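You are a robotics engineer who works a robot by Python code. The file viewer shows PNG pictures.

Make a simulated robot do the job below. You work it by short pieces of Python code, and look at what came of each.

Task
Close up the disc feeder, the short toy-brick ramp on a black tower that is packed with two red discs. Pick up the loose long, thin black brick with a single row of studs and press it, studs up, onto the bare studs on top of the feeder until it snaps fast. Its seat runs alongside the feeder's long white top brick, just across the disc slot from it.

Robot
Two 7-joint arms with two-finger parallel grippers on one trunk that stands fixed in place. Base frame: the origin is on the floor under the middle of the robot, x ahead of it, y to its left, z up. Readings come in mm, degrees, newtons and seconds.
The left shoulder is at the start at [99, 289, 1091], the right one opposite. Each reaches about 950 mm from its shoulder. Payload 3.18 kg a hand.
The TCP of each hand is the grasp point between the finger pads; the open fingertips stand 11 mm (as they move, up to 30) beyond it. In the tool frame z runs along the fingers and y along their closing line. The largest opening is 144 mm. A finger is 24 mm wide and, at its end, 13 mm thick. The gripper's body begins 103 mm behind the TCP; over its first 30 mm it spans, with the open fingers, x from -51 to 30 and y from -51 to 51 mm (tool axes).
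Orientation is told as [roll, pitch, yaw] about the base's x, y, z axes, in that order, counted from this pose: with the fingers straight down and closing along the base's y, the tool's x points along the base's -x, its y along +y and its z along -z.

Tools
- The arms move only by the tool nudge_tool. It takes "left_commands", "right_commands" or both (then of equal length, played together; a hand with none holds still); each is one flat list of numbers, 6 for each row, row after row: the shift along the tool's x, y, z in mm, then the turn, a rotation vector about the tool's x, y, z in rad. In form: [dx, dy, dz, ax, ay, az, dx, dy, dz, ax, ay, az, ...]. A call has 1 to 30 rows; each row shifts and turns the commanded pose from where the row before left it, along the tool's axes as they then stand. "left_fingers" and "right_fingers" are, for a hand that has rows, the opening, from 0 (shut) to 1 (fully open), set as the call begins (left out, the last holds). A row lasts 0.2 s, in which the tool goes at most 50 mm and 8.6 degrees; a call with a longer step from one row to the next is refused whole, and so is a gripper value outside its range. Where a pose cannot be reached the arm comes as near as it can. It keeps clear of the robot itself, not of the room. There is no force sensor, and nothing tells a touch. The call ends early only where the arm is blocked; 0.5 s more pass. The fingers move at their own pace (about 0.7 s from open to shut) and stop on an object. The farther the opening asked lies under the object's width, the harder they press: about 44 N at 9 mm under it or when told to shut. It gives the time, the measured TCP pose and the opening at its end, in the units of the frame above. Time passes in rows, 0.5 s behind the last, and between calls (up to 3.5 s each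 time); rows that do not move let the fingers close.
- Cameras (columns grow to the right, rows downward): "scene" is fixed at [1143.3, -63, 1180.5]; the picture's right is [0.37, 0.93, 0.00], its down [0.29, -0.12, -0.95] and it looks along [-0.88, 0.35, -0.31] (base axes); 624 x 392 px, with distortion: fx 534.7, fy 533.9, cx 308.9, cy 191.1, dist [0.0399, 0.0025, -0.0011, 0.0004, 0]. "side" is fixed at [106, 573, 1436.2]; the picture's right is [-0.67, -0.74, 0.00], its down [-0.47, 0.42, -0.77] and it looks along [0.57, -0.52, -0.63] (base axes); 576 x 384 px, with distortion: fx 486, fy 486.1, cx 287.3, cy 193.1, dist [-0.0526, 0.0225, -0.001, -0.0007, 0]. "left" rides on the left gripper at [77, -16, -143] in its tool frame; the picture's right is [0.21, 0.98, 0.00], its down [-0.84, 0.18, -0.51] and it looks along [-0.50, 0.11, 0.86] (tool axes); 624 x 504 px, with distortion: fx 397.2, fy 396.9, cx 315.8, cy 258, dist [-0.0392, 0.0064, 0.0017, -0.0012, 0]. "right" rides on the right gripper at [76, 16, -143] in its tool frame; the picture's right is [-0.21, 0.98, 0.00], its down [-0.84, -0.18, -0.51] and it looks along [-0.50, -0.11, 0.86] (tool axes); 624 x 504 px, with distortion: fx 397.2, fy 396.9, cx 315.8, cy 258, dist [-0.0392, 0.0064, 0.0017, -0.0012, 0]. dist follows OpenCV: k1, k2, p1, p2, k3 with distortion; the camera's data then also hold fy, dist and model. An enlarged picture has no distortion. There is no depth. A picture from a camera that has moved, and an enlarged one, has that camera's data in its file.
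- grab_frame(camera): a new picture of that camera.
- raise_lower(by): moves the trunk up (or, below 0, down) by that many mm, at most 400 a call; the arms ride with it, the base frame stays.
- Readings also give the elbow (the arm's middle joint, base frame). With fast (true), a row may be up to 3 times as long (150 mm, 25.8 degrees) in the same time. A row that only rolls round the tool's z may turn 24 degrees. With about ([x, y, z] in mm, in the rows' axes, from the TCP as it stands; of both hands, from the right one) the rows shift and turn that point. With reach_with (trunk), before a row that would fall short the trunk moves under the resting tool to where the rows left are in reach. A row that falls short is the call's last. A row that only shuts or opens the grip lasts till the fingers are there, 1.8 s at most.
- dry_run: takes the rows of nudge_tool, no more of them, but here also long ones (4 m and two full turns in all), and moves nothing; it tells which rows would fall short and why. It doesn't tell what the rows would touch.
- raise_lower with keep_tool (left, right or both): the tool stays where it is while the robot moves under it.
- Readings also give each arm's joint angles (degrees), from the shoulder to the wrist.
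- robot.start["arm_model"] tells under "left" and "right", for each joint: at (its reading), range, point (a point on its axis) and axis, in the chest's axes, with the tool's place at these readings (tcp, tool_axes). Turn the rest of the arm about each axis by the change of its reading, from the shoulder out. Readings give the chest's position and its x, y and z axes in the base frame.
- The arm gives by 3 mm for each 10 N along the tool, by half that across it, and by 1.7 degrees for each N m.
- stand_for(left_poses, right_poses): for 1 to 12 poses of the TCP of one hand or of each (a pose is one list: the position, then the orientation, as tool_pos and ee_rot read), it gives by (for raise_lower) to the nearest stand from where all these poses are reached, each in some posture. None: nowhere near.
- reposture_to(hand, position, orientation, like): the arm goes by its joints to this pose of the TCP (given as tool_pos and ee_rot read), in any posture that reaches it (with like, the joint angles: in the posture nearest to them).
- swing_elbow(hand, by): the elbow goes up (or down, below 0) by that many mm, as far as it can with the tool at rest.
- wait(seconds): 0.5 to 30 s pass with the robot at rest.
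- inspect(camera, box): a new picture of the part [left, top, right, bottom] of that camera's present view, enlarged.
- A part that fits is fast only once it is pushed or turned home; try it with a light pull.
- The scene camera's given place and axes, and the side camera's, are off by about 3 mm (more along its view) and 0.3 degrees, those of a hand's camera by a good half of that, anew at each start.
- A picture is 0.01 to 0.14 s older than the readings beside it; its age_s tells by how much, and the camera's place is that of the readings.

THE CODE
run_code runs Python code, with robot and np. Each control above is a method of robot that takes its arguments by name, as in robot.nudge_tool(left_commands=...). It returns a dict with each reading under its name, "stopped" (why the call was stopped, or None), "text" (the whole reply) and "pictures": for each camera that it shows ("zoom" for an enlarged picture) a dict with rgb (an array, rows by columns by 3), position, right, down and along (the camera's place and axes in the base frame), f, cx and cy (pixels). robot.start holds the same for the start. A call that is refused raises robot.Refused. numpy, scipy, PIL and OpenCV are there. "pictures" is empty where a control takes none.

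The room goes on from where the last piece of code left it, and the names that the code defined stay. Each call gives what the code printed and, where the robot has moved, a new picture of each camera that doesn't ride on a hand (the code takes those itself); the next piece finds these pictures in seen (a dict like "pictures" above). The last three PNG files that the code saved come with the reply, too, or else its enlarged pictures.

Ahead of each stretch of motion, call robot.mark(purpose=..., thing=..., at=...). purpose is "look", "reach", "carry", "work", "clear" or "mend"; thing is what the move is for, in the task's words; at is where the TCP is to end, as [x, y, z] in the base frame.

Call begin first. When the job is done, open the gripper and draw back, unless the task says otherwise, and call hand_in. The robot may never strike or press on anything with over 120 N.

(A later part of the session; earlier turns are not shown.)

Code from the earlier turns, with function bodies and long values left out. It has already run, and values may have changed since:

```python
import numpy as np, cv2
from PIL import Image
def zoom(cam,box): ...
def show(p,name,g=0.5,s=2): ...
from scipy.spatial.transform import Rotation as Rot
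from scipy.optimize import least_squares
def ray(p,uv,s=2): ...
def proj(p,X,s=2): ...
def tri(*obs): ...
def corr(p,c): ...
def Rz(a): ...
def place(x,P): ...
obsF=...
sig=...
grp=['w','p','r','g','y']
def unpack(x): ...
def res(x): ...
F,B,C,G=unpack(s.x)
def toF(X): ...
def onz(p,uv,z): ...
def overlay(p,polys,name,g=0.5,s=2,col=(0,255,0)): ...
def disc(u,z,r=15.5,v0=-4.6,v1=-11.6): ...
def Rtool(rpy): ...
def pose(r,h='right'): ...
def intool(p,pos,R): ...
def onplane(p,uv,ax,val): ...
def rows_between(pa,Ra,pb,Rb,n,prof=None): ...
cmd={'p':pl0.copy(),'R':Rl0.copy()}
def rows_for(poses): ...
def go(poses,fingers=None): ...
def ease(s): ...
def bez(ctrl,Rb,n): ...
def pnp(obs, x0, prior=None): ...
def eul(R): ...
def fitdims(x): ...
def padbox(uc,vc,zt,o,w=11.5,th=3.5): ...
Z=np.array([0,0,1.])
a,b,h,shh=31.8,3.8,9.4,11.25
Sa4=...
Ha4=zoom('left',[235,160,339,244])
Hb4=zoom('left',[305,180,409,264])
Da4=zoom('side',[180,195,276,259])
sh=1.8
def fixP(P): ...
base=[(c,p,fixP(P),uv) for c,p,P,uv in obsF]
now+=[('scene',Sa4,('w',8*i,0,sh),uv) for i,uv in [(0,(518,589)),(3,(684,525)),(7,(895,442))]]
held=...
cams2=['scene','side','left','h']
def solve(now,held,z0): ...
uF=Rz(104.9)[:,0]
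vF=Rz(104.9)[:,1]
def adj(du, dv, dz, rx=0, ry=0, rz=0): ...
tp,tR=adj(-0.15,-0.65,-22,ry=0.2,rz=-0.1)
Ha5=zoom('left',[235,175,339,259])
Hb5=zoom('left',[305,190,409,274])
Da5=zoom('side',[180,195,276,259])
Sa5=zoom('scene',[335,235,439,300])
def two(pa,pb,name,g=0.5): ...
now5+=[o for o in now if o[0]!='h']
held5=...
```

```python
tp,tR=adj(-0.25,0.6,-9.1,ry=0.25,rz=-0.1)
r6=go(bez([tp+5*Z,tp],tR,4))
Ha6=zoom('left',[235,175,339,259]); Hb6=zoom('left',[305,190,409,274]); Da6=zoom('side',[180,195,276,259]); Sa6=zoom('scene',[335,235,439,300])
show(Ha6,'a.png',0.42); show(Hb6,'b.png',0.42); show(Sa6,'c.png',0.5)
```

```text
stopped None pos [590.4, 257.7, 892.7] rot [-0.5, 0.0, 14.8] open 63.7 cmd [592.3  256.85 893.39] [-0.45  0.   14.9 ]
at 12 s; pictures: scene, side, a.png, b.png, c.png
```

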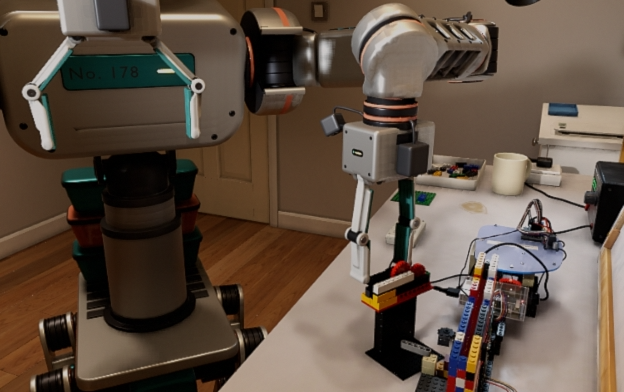

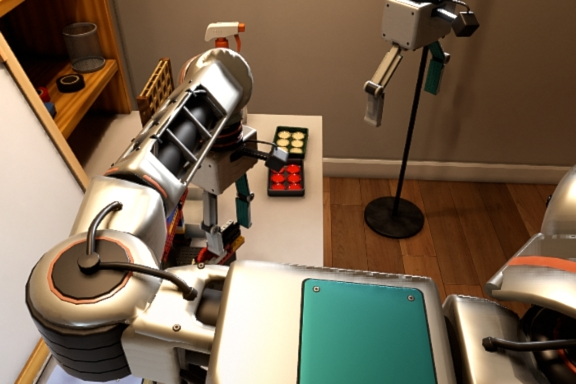

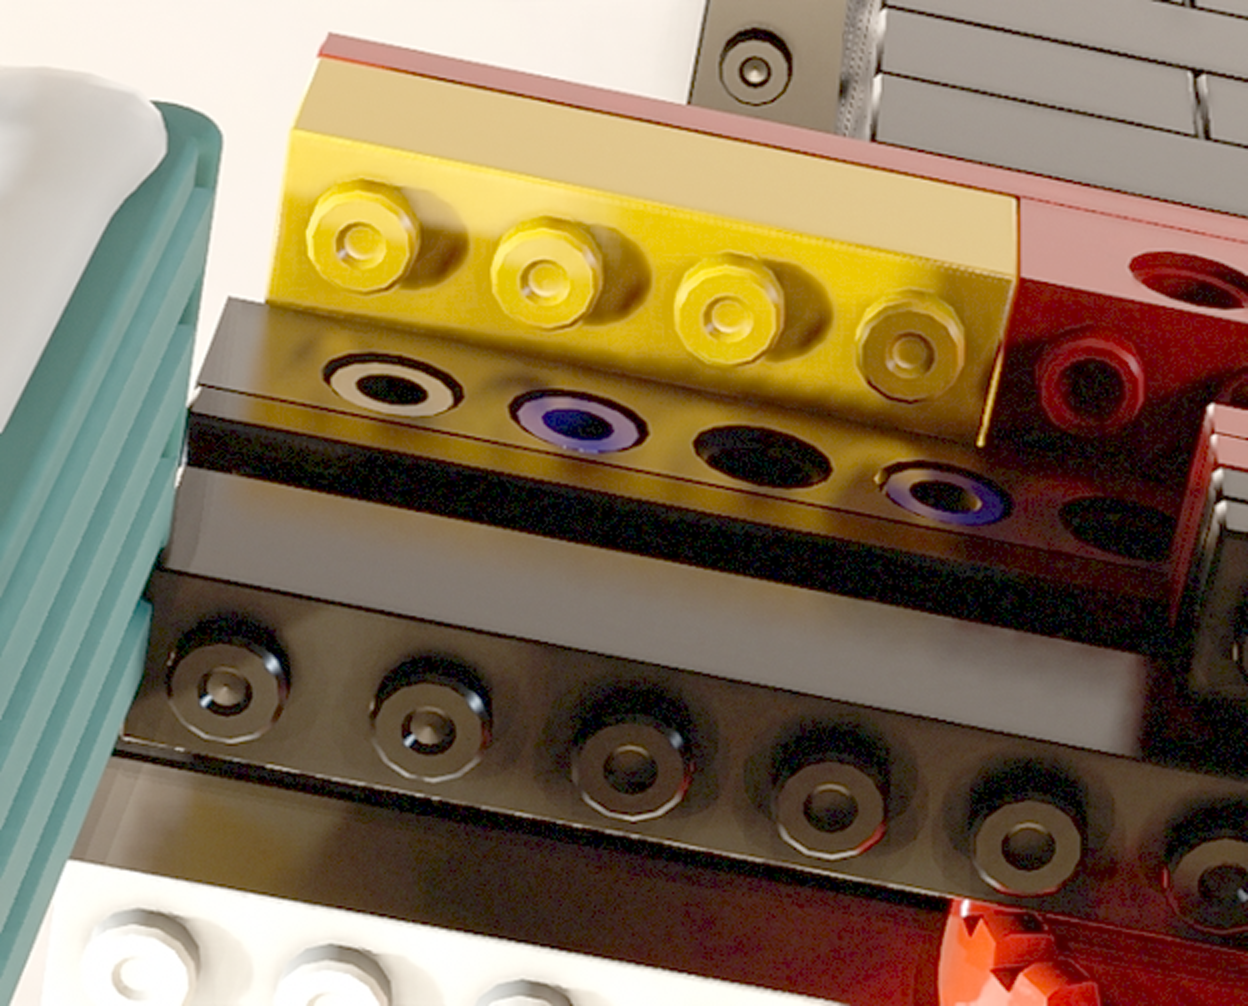

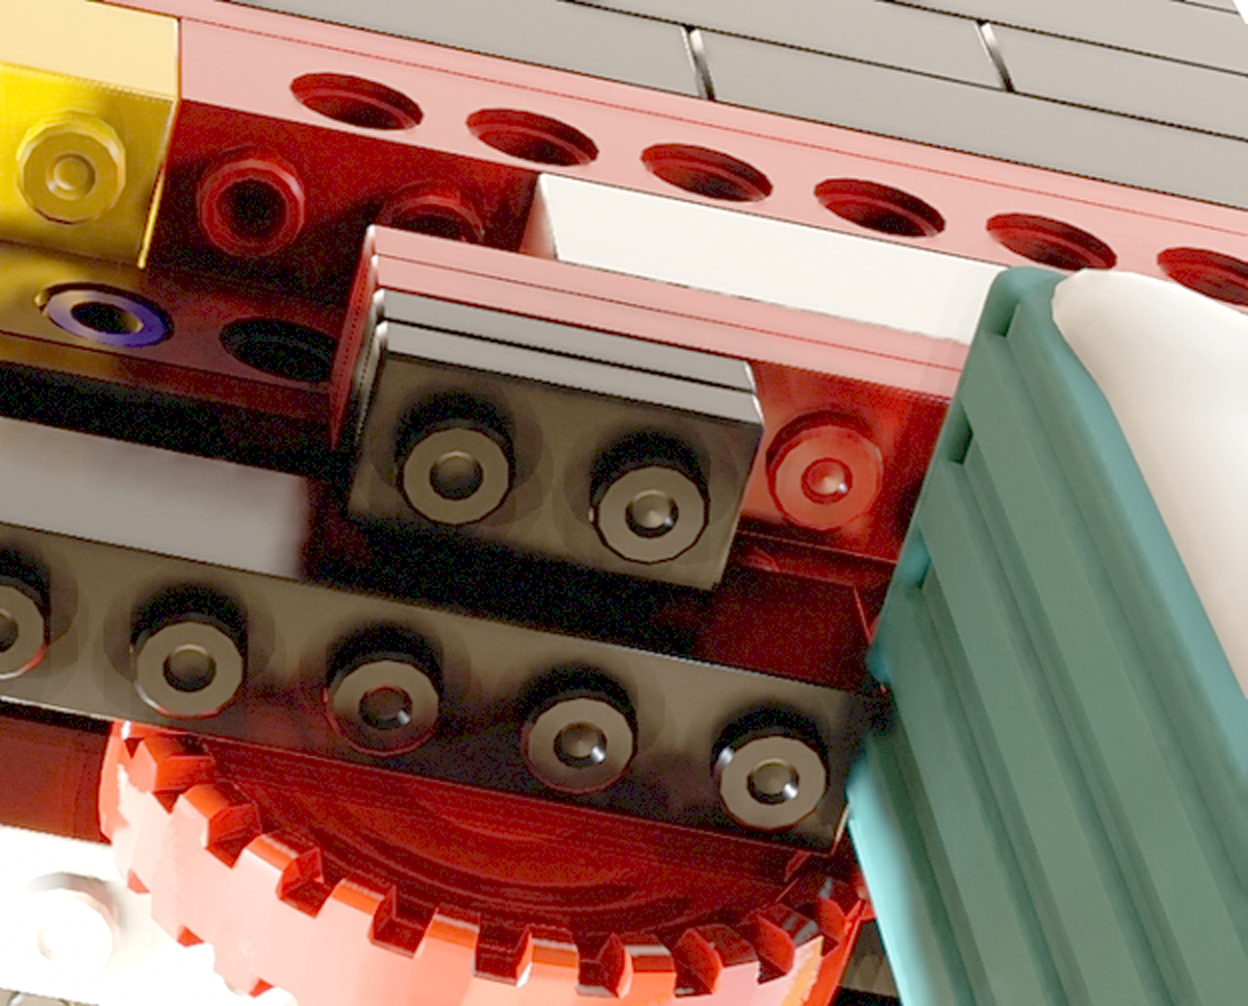

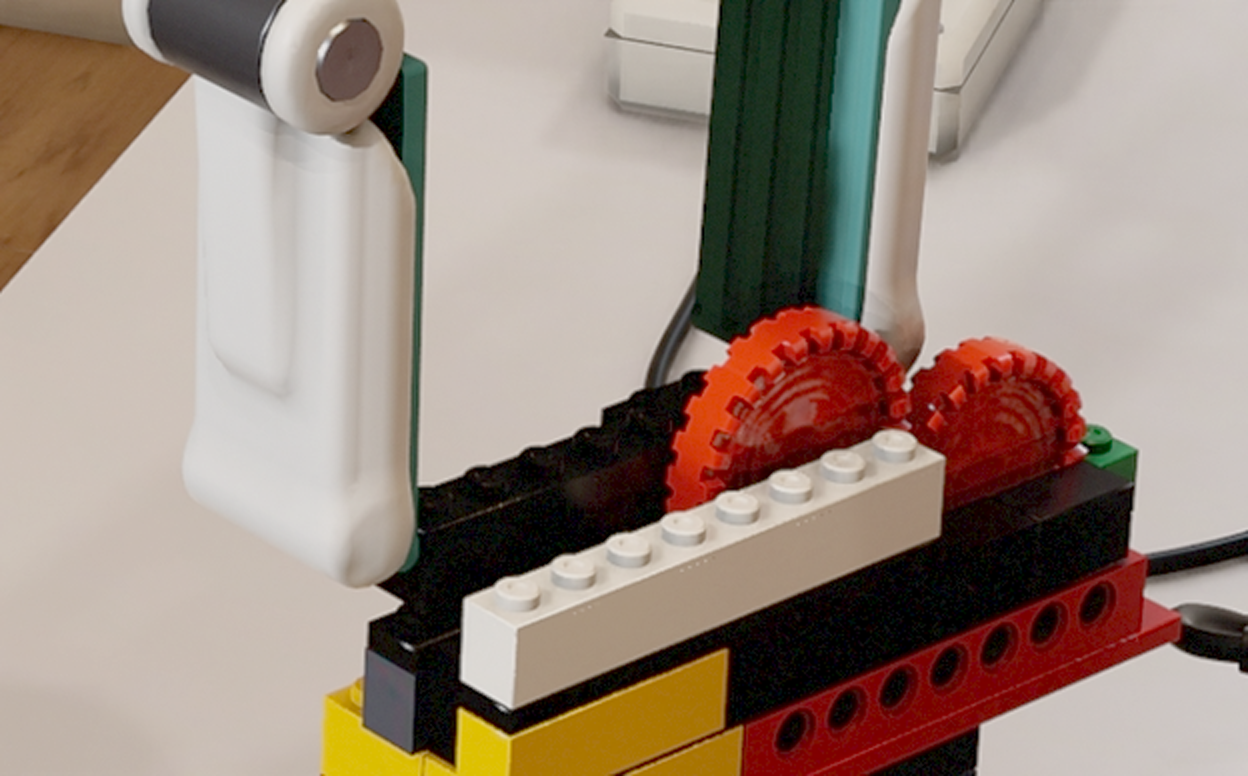

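```python
# scene: track the near finger's tip against the last picture to place the brick's corner
def track(pa,pb,box,search=60):
    A,Bm=[cv2.resize(cv2.cvtColor((255*(p['rgb']/255.)**.5).astype(np.uint8),cv2.COLOR_RGB2GRAY),None,fx=2,fy=2,interpolation=cv2.INTER_CUBIC) for p in (pa,pb)]
    l,t_,r_,b_=box; T=A[t_:b_,l:r_]; l2,t2=max(l-search,0),max(t_-search,0)
    m=cv2.matchTemplate(Bm[t2:b_+search,l2:r_+search],T,cv2.TM_CCOEFF_NORMED); _,q,_,(x,y)=cv2.minMaxLoc(m)
    def sub(a_,b_,c_): return 0.5*(a_-c_)/(a_-2*b_+c_)
    return np.array([l2+x-l+sub(*m[y,x-1:x+2]),t2+y-t_+sub(*m[y-1:y+2,x])]),q
dS,q=track(Sa5,Sa6,(350,440,440,528),90); print(dS,q)
dD,q=track(Da5,Da6,(655,270,730,330),70); print(dD,q)
now6=[('h',Ha6,('y',8*i,0,sh),uv) for i,uv in enumerate([(360,242),(544,280),(727,317),(909,353)])]
now6+=[('h',Ha6,('w',0,0,sh),(136,974))]
now6+=[('h',Hb6,('y',24,0,sh),(70,173)),('h',Hb6,('p',0,0,sh),(455,474)),('h',Hb6,('p',8,0,sh),(650,513)),('h',Hb6,('r',0,0,sh),(825,480))]
now6+=[o for o in now if o[0]!='h']
held6=[(c,{id(Ha5):Ha6,id(Hb5):Hb6}[id(p)],P,uv) for c,p,P,uv in held5 if c=='h']+[('scene',Sa6,(-a,-b,0),tuple(np.array([427,549])+dS)),('side',Da6,(-a,-b,h),tuple(np.array([672,280])+dD))]
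x6=solve(now6,held6,3)
show(Da6,'a.png',0.45)
```

```text
[-3.57 62.81] 0.9944075345993042
[ 4.66 42.92] 0.9925046563148499
F [608.87 232.15 854.58 104.85]
G [[ -1.66 -16.2    9.83]
 [ 41.48   7.99   9.22]
 [ 57.45   8.09   3.09]
 [ 96.38  -8.05  -5.01]
 [  1.42   7.97 -13.25]]
held [28.5  -0.5   4.19 -0.3  -0.01 -0.14] sd [0.08 0.1  0.19 0.35 0.26 0.15]
res now [ 1.24  0.65  0.9  -0.34  0.14 -0.62 -1.02 -0.18 -0.    0.49 -0.68  0.77 -0.1   0.35 -0.17 -0.31 -0.05 -0.17 -0.18  3.64 -0.04  1.74 -0.32  1.25 -0.02  0.18
 -0.7  -1.   -0.4  -1.5   0.19 -0.56]
res held [-0.05 -1.2   0.09 -0.83 -0.52  0.2   0.13  0.89  0.07  1.25 -0.95 -0.56  0.47  0.48 -0.47 -0.3  -0.01 -0.23  0.78  0.52  2.92 -0.05 -1.37 -1.39  0.09  0.38
  0.65  0.45 -1.12 -1.25]
at 12 s; pictures: a.png
```

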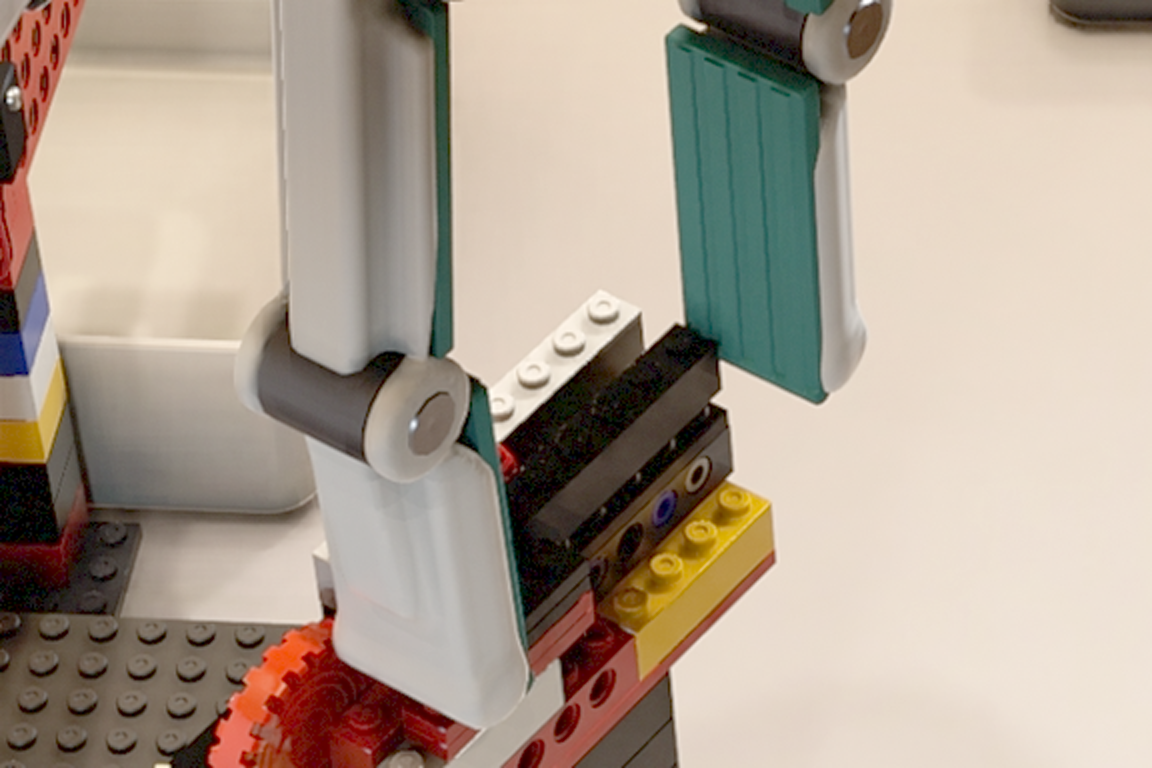

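```python
tp,tR=adj(-0.5,0.5,-3.8,rz=0.1)
r7=go([(tp+3.0*Z,tR),(tp+1.8*Z,tR),(tp+0.6*Z,tR),(tp,tR)])
def look():
    return zoom('left',[235,175,339,259]),zoom('left',[305,190,409,274]),zoom('side',[180,195,276,259]),zoom('scene',[335,235,439,300])
Ha7,Hb7,Da7,Sa7=look()
show(Ha7,'a.png',0.42); show(Hb7,'b.png',0.42); show(Sa7,'c.png',0.5)
```

```text
stopped None pos [591.3, 256.0, 889.7] rot [-0.5, 0.0, 14.8] open 63.7 cmd [591.95 256.22 889.59] [-0.45  0.   15.  ]
at 13 s; pictures: scene, side, a.png, b.png, c.png
```

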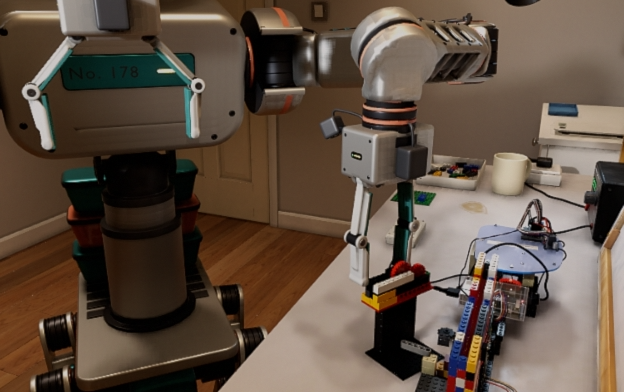

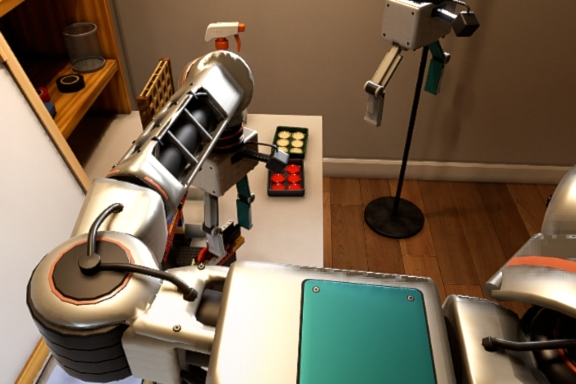

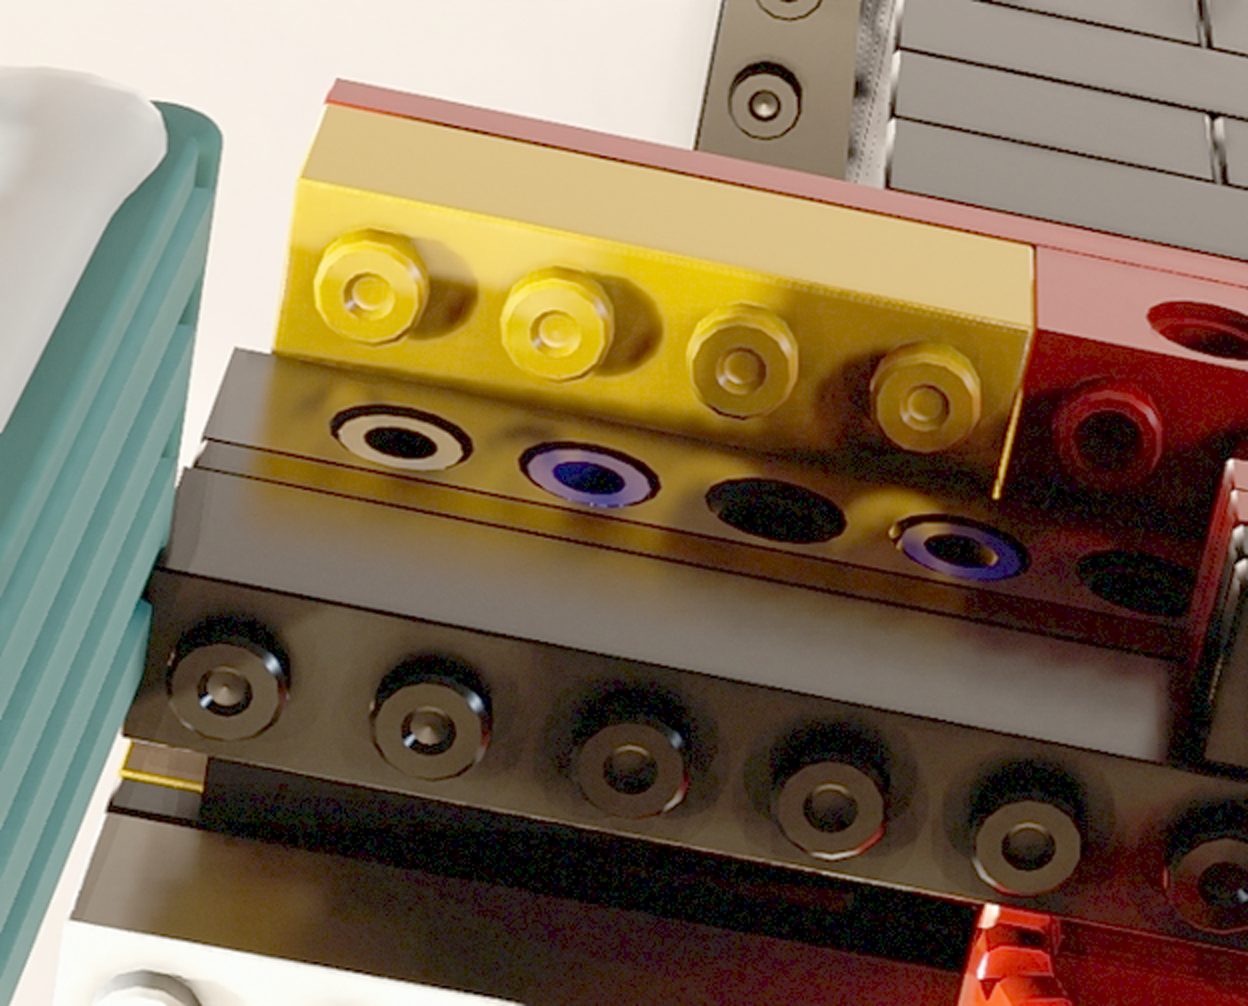

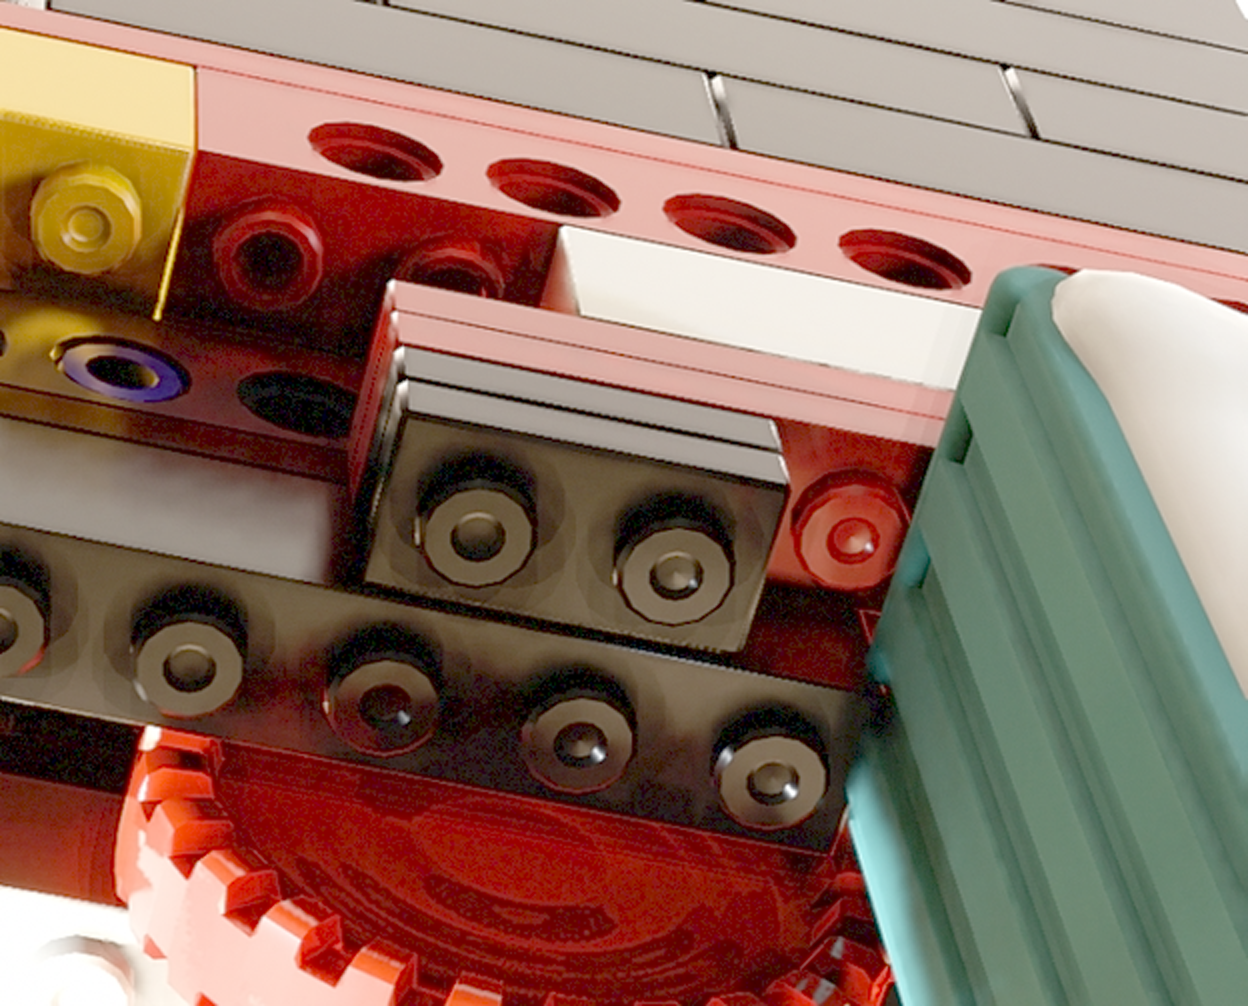

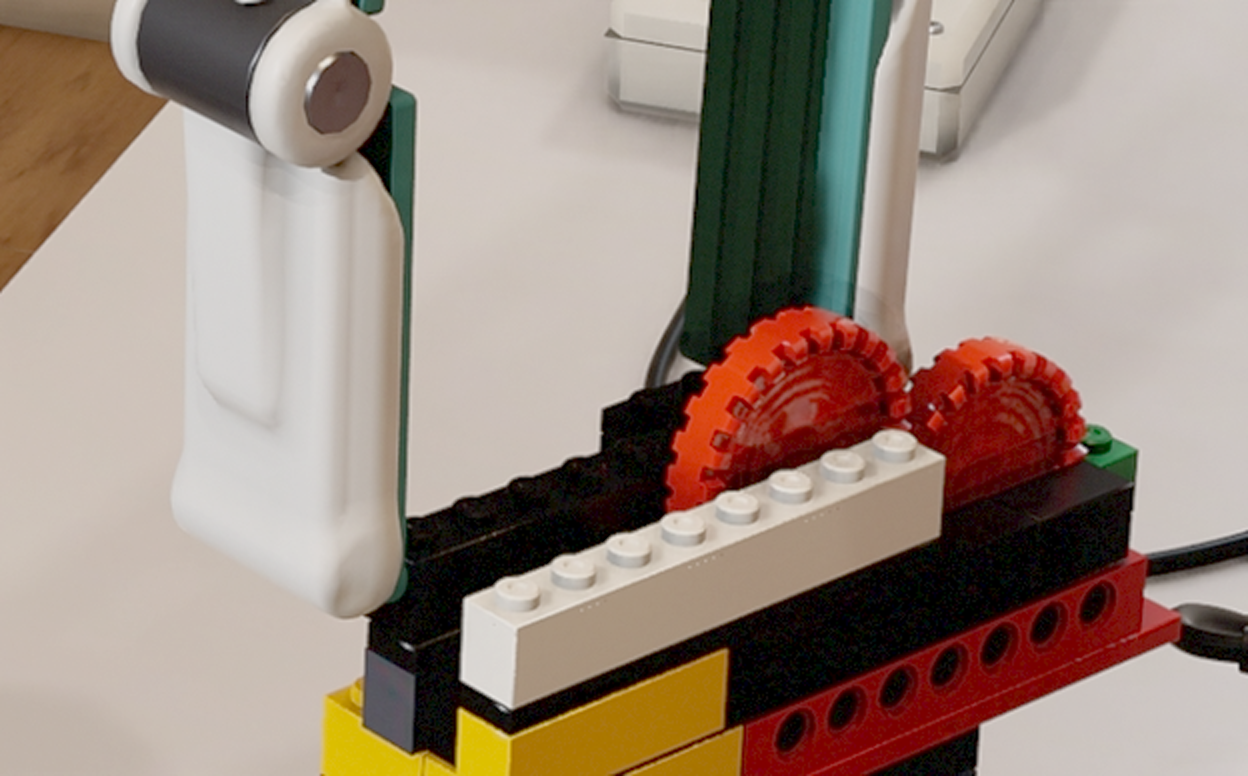

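```python
def measure(Ha_,Hb_,Da_,Sa_,ys,y3,p0_,p1_,r0_,z0=0):
    dS,q=track(Sa5,Sa_,(350,440,440,528),130); dD,q2=track(Da5,Da_,(780,290,870,365),100); print(dS,q,dD,q2)
    n=[('h',Ha_,('y',8*i,0,sh),uv) for i,uv in enumerate(ys)]+[('h',Hb_,('y',24,0,sh),y3),('h',Hb_,('p',0,0,sh),p0_),('h',Hb_,('p',8,0,sh),p1_),('h',Hb_,('r',0,0,sh),r0_)]
    n+=[o for o in now if o[0]!='h']
    hd=[(c,{id(Ha5):Ha_,id(Hb5):Hb_}[id(p)],P,uv) for c,p,P,uv in held5 if c=='h']+[('scene',Sa_,(-a,-b,0),tuple(np.array([427,549])+dS)),('side',Da_,(-a,-b,h),tuple(np.array([672,280])+dD))]
    return solve(n,hd,z0)
x7=measure(Ha7,Hb7,Da7,Sa7,[(368,292),(555,330),(740,368),(924,405)],(85,225),(477,536),(676,575),(853,538))
show(Da7,'a.png',0.45)
```

```text
[-15.27  93.17] 0.9942123889923096 [12.13 59.36] 0.9975957870483398
F [608.98 232.43 854.12 104.83]
G [[ -1.66 -16.22   9.86]
 [ 41.48   7.99   9.27]
 [ 57.47   8.14   3.1 ]
 [ 96.42  -8.05  -4.99]
 [  1.41   7.97 -13.27]]
held [27.62  0.17  0.51 -0.29  0.05 -0.14] sd [0.11 0.11 0.22 0.35 0.27 0.17]
res now [ 1.27  0.93  0.39  0.32  0.05 -0.58 -0.72 -0.76 -0.37  0.24  0.45 -0.02 -0.75 -0.26 -0.23  0.3  -0.22  3.64 -0.07  1.74 -0.34  1.25 -0.03  0.17 -0.66 -1.07
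 -0.39 -1.51  0.18 -0.51]
res held [-0.11 -1.11  0.08 -0.76 -0.49  0.26  0.19  0.94  0.16  1.29 -1.15 -0.52  0.35  0.59 -0.38 -0.26  0.1  -0.21  0.89  0.53  3.04 -0.06 -1.29 -1.39  0.07  0.35
  0.68  1.11  0.35 -0.83]
at 13 s; pictures: a.png
```

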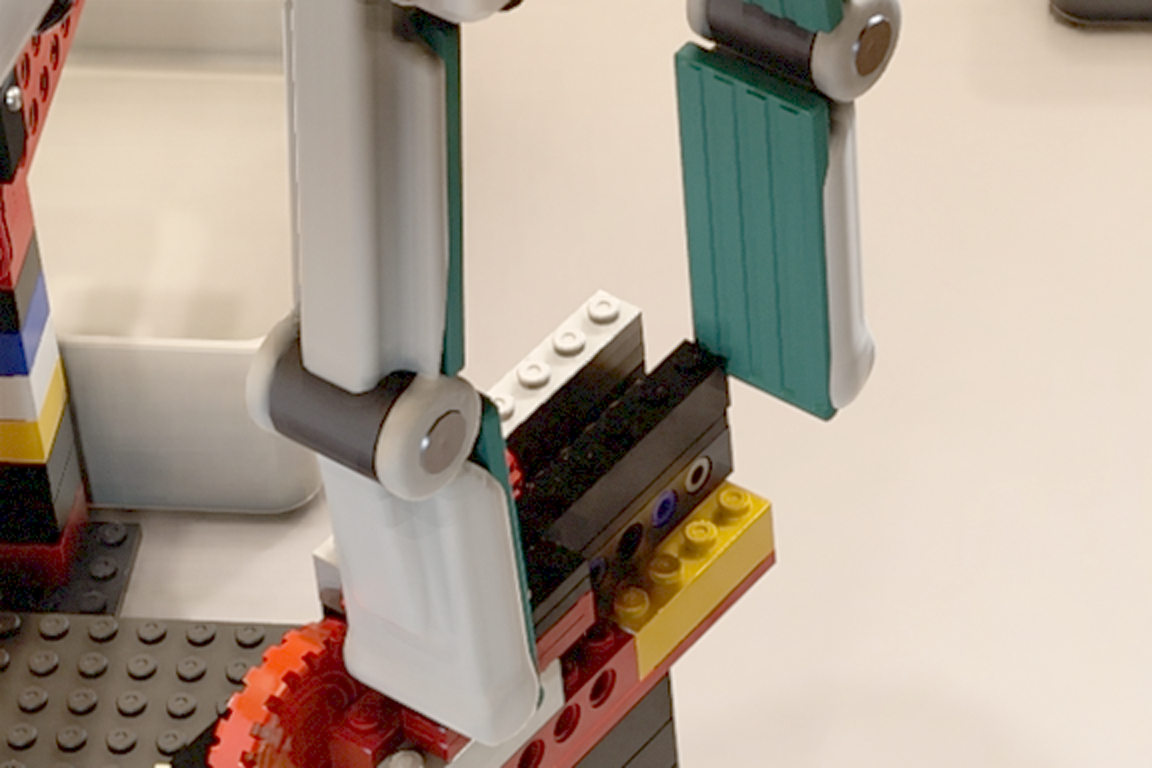

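```python
rest=cmd['p'].copy()
tp,tR=adj(0.25,-0.1,0)
robot.mark(purpose='work',thing='press the black brick onto the feeder studs',at=[float(v) for v in tp-0.5*Z])
r8=go([(tp-z*Z,tR) for z in (0.5,1.8,3.5,5.5,7.2,7.5)])
Ha8,Hb8,Da8,Sa8=look()
show(Ha8,'a.png',0.42); show(Hb8,'b.png',0.42); show(Sa8,'c.png',0.5)
```

```text
stopped None pos [591.2, 256.0, 889.6] rot [-0.3, -0.4, 14.9] open 63.7 cmd [591.98 256.49 882.09] [-0.45  0.   15.  ]
at 15 s; pictures: scene, side, a.png, b.png, c.png
```

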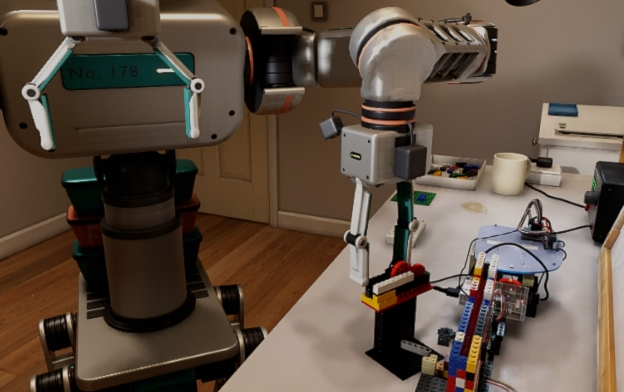

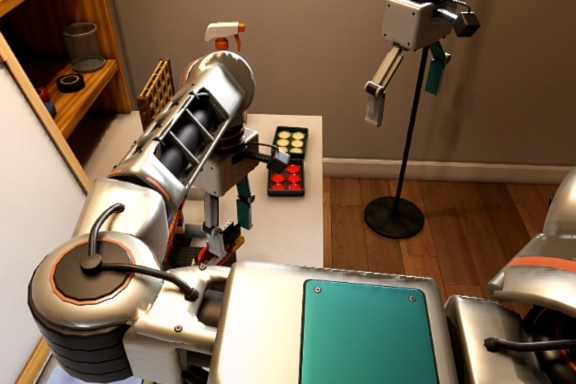

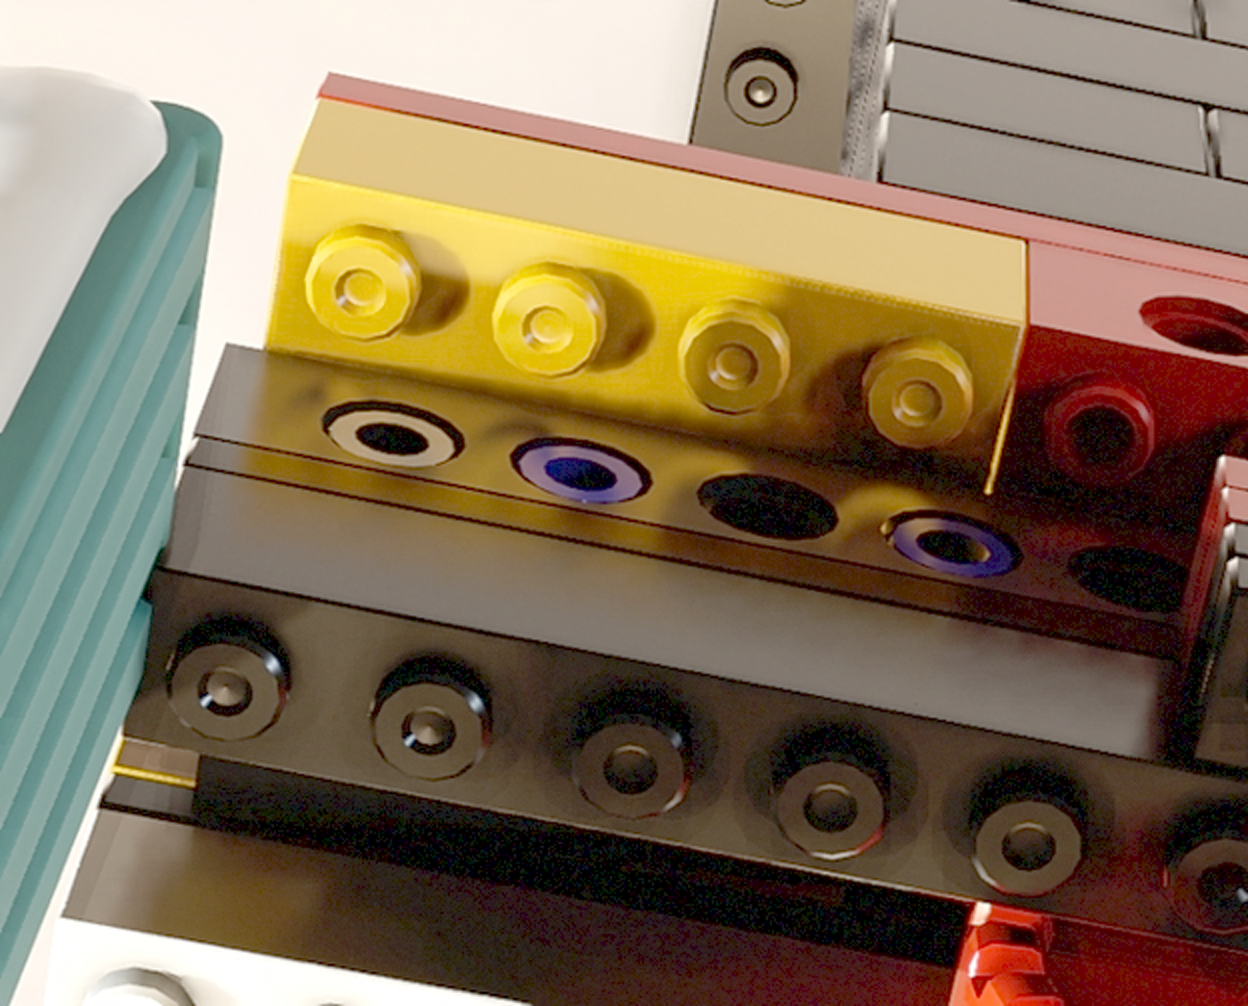

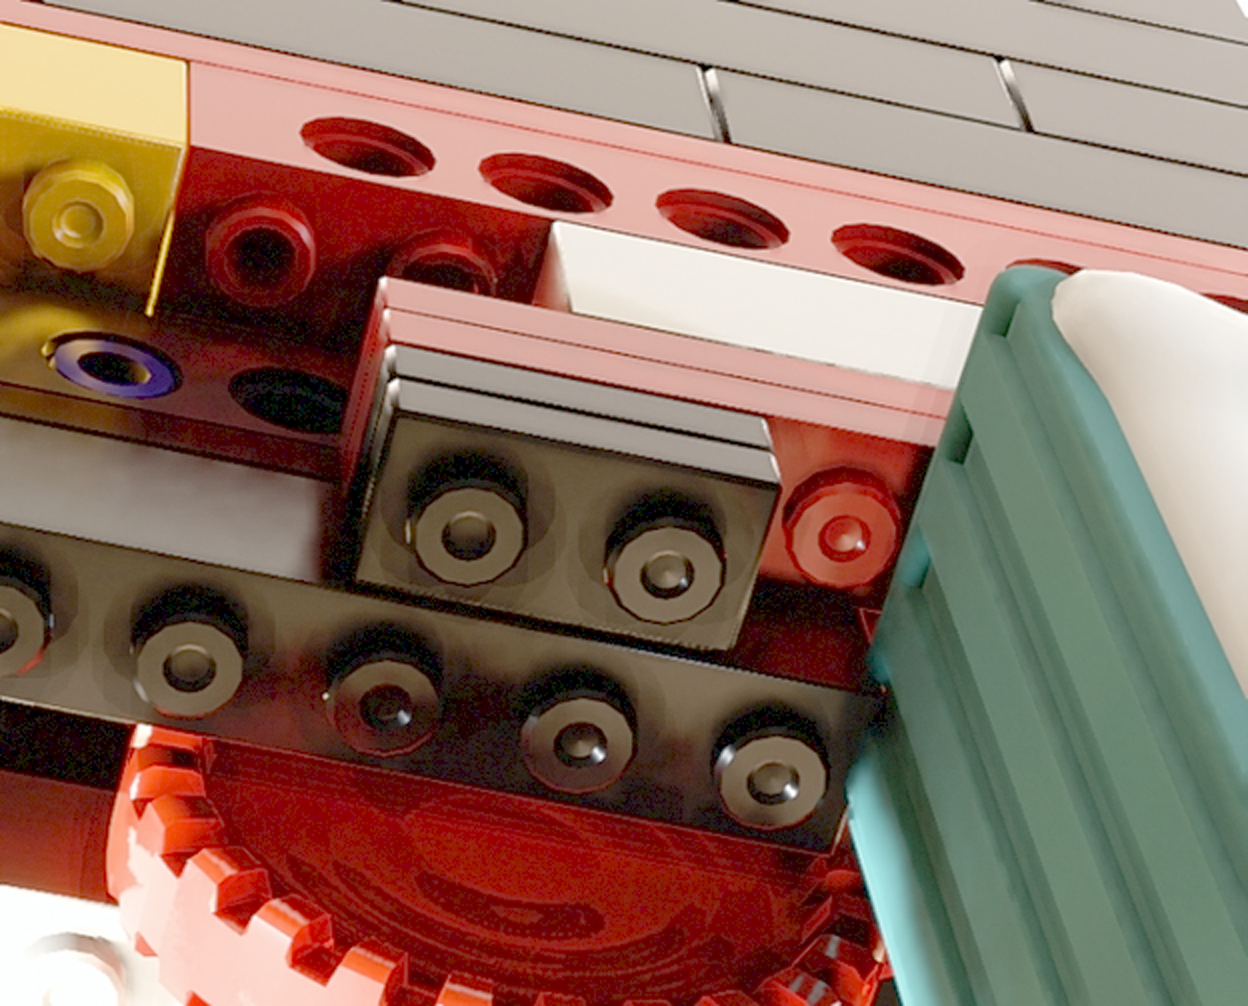

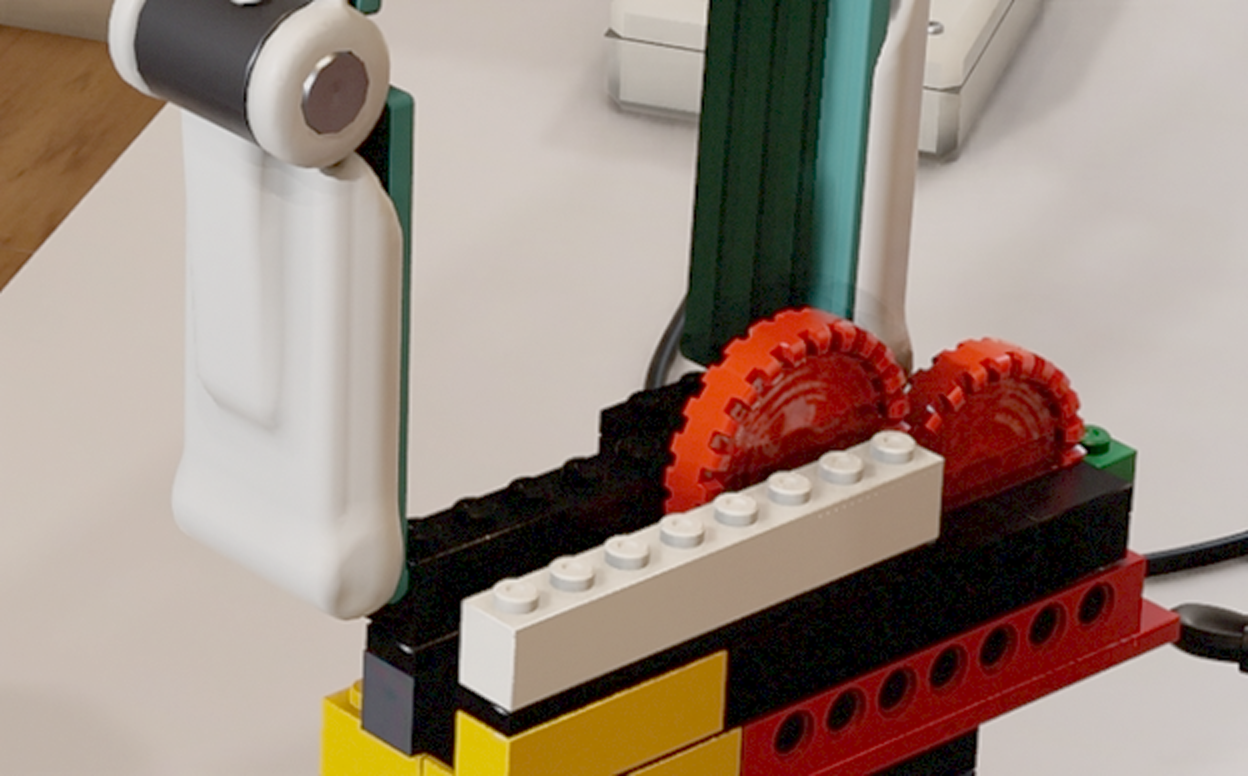

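```python
fS,q=track(Sa7,Sa8,(470,560,700,720),20); fD,q2=track(Da7,Da8,(600,470,780,660),20); print('feeder shift px',fS,fD)
def measure2(Ha_,Hb_,Da_,Sa_,ys,y3,p0_,p1_,r0_):
    fS,_=track(Sa5,Sa_,(470,600,700,720),40); fD,_=track(Da5,Da_,(690,480,780,600),40)
    dS,q=track(Sa5,Sa_,(350,440,440,528),130); dD,q2=track(Da5,Da_,(780,290,870,365),100); print('feeder',fS,fD,'hand',dS,dD)
    n=[('h',Ha_,('y',8*i,0,sh),uv) for i,uv in enumerate(ys)]+[('h',Hb_,('y',24,0,sh),y3),('h',Hb_,('p',0,0,sh),p0_),('h',Hb_,('p',8,0,sh),p1_),('h',Hb_,('r',0,0,sh),r0_)]
    n+=[o for o in now if o[0]!='h']
    hd=[(c,{id(Ha5):Ha_,id(Hb5):Hb_}[id(p)],P,uv) for c,p,P,uv in held5 if c=='h']+[('scene',Sa_,(-a,-b,0),tuple(np.array([427,549])+dS-fS)),('side',Da_,(-a,-b,h),tuple(np.array([672,280])+dD-fD))]
    return solve(n,hd,0)
x8=measure2(Ha8,Hb8,Da8,Sa8,[(360,288),(547,326),(733,364),(917,401)],(77,221),(468,535),(666,574),(844,536))
show(Da8,'a.png',0.45)
Sb8=zoom('scene',[350,325,454,390]); show(Sb8,'b.png',0.5)
```

```text
feeder shift px [-1.43  1.94] [ 0.97 -0.77]
feeder [-1.58  2.15] [ 1.   -0.67] hand [-14.41  94.21] [11.78 60.88]
F [608.66 232.3  854.3  104.84]
G [[ -1.66 -16.22   9.85]
 [ 41.46   7.97   9.25]
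 [ 57.46   8.13   3.09]
 [ 96.42  -8.05  -5.  ]
 [  1.45   8.   -13.22]]
held [27.99  0.16  0.61 -0.64 -0.11 -0.08] sd [0.11 0.11 0.22 0.35 0.27 0.17]
res now [ 1.33  0.9   0.65  0.33 -0.54 -0.54 -1.21 -0.72  0.14  0.28  0.1   0.02 -0.27 -0.3  -0.25  0.34 -0.24  3.67 -0.09  1.76 -0.36  1.26 -0.06  0.18 -0.68 -1.06
 -0.4  -1.51  0.2  -0.52]
res held [-0.08 -1.13  0.09 -0.76 -0.49  0.26  0.18  0.94  0.14  1.29 -1.09 -0.59  0.4   0.55 -0.4  -0.26  0.07 -0.2   0.86  0.54  2.99 -0.05 -1.34 -1.4   0.07  0.31
  1.06  1.08  0.34 -1.69]
at 15 s; pictures: a.png, b.png
```

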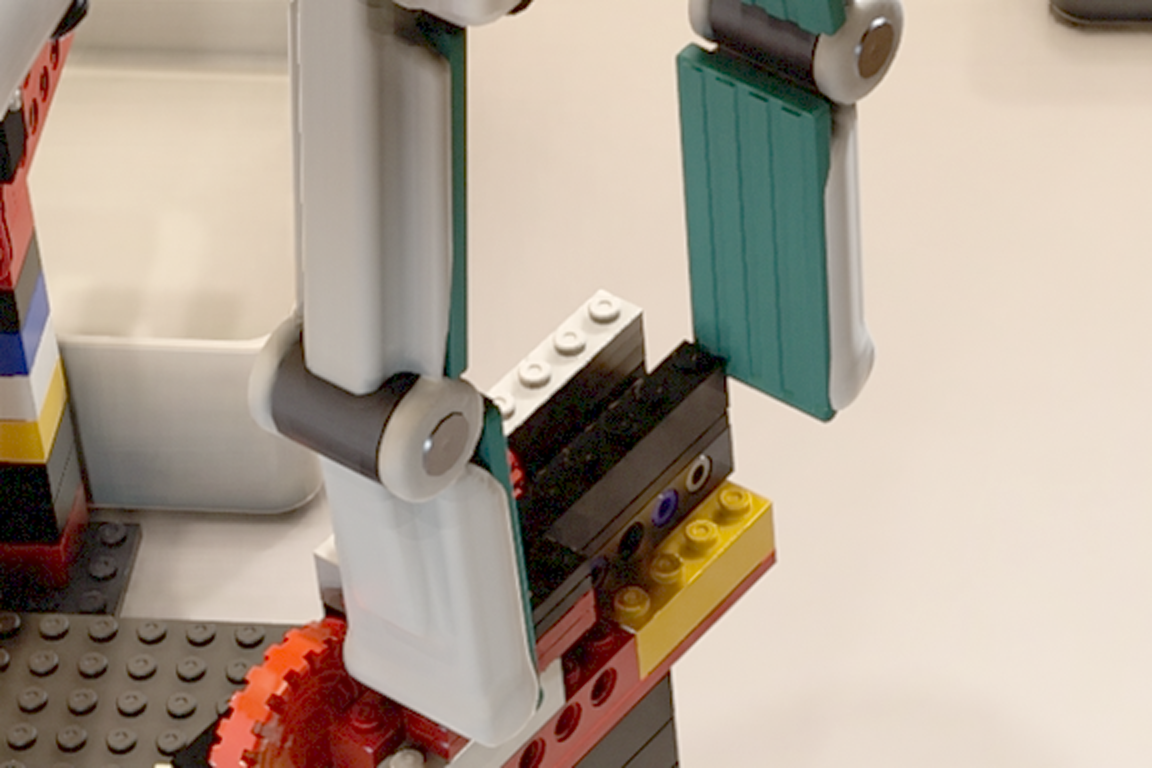

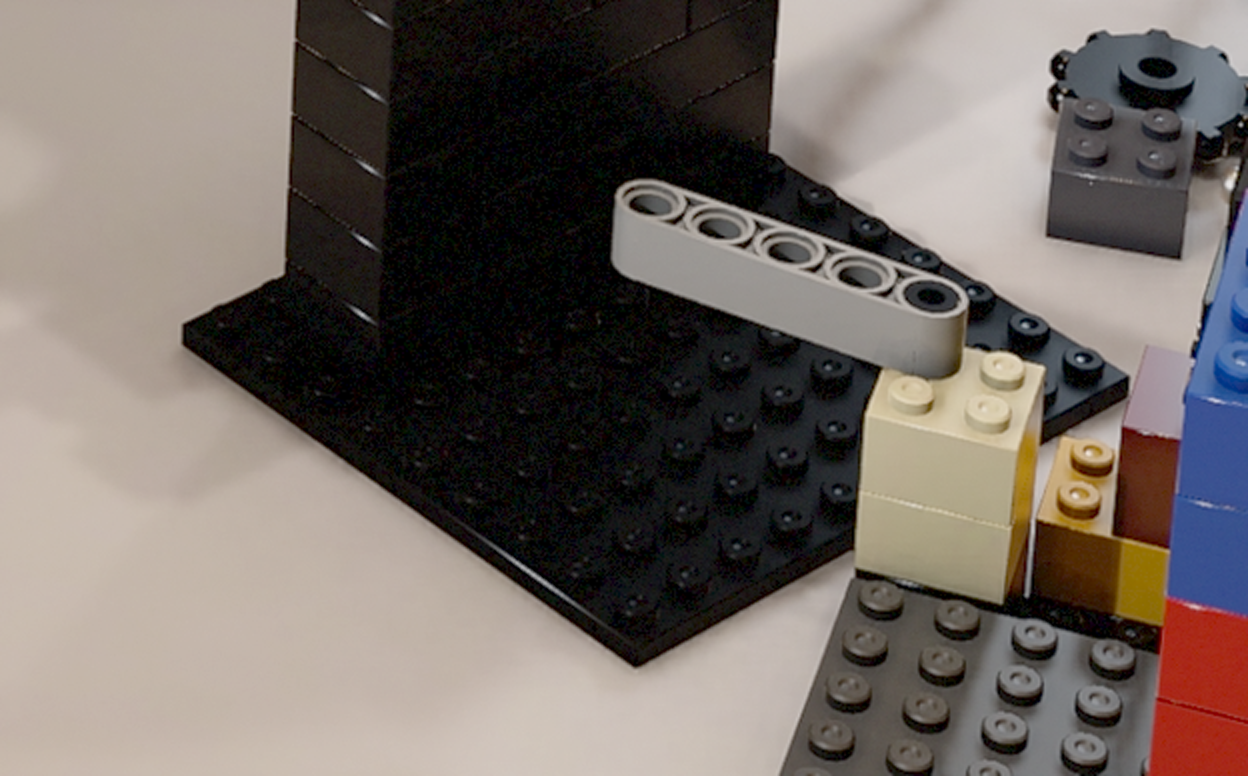

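```python
robot.mark(purpose='work',thing='try the black brick with a light pull',at=[float(v) for v in tp+1.8*Z])
r9=go([(tp+z*Z,tR) for z in (-5,-2,0.3,1.8)])
Ha9,Hb9,Da9,Sa9=look(); Sb9=zoom('scene',[350,325,454,390])
print('feeder vs start',track(Sa5,Sa9,(470,600,700,720),40),'hand vs touch',track(Sa7,Sa9,(340,530,410,620),40),'foot',track(Sb8,Sb9,(560,600,760,680),30))
print('hand cam: feeder shift',track(Ha8,Ha9,(300,200,700,420),60),track(Hb8,Hb9,(400,450,760,640),60),'brick shift',track(Ha8,Ha9,(160,620,520,790),60))
show(Ha9,'a.png',0.42); show(Sb9,'b.png',0.5); show(Sa9,'c.png',0.5)
```

```text
stopped None pos [591.4, 256.2, 889.8] rot [-0.3, 0.1, 14.9] open 63.7 cmd [591.98 256.49 891.39] [-0.45  0.   15.  ]
feeder vs start (array([-0.08,  1.14], dtype=float32), 0.9971655607223511) hand vs touch (array([2.2, 0.5], dtype=float32), 0.9969204664230347) foot (array([0.05, 0.23], dtype=float32), 0.9969567656517029)
hand cam: feeder shift (array([-0.93,  1.33], dtype=float32), 0.9970769882202148) (array([ 0.27, -2.18], dtype=float32), 0.9756126403808594) brick shift (array([-0.19,  0.07], dtype=float32), 0.9795210957527161)
at 15 s; pictures: scene, side, a.png, b.png, c.png
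```

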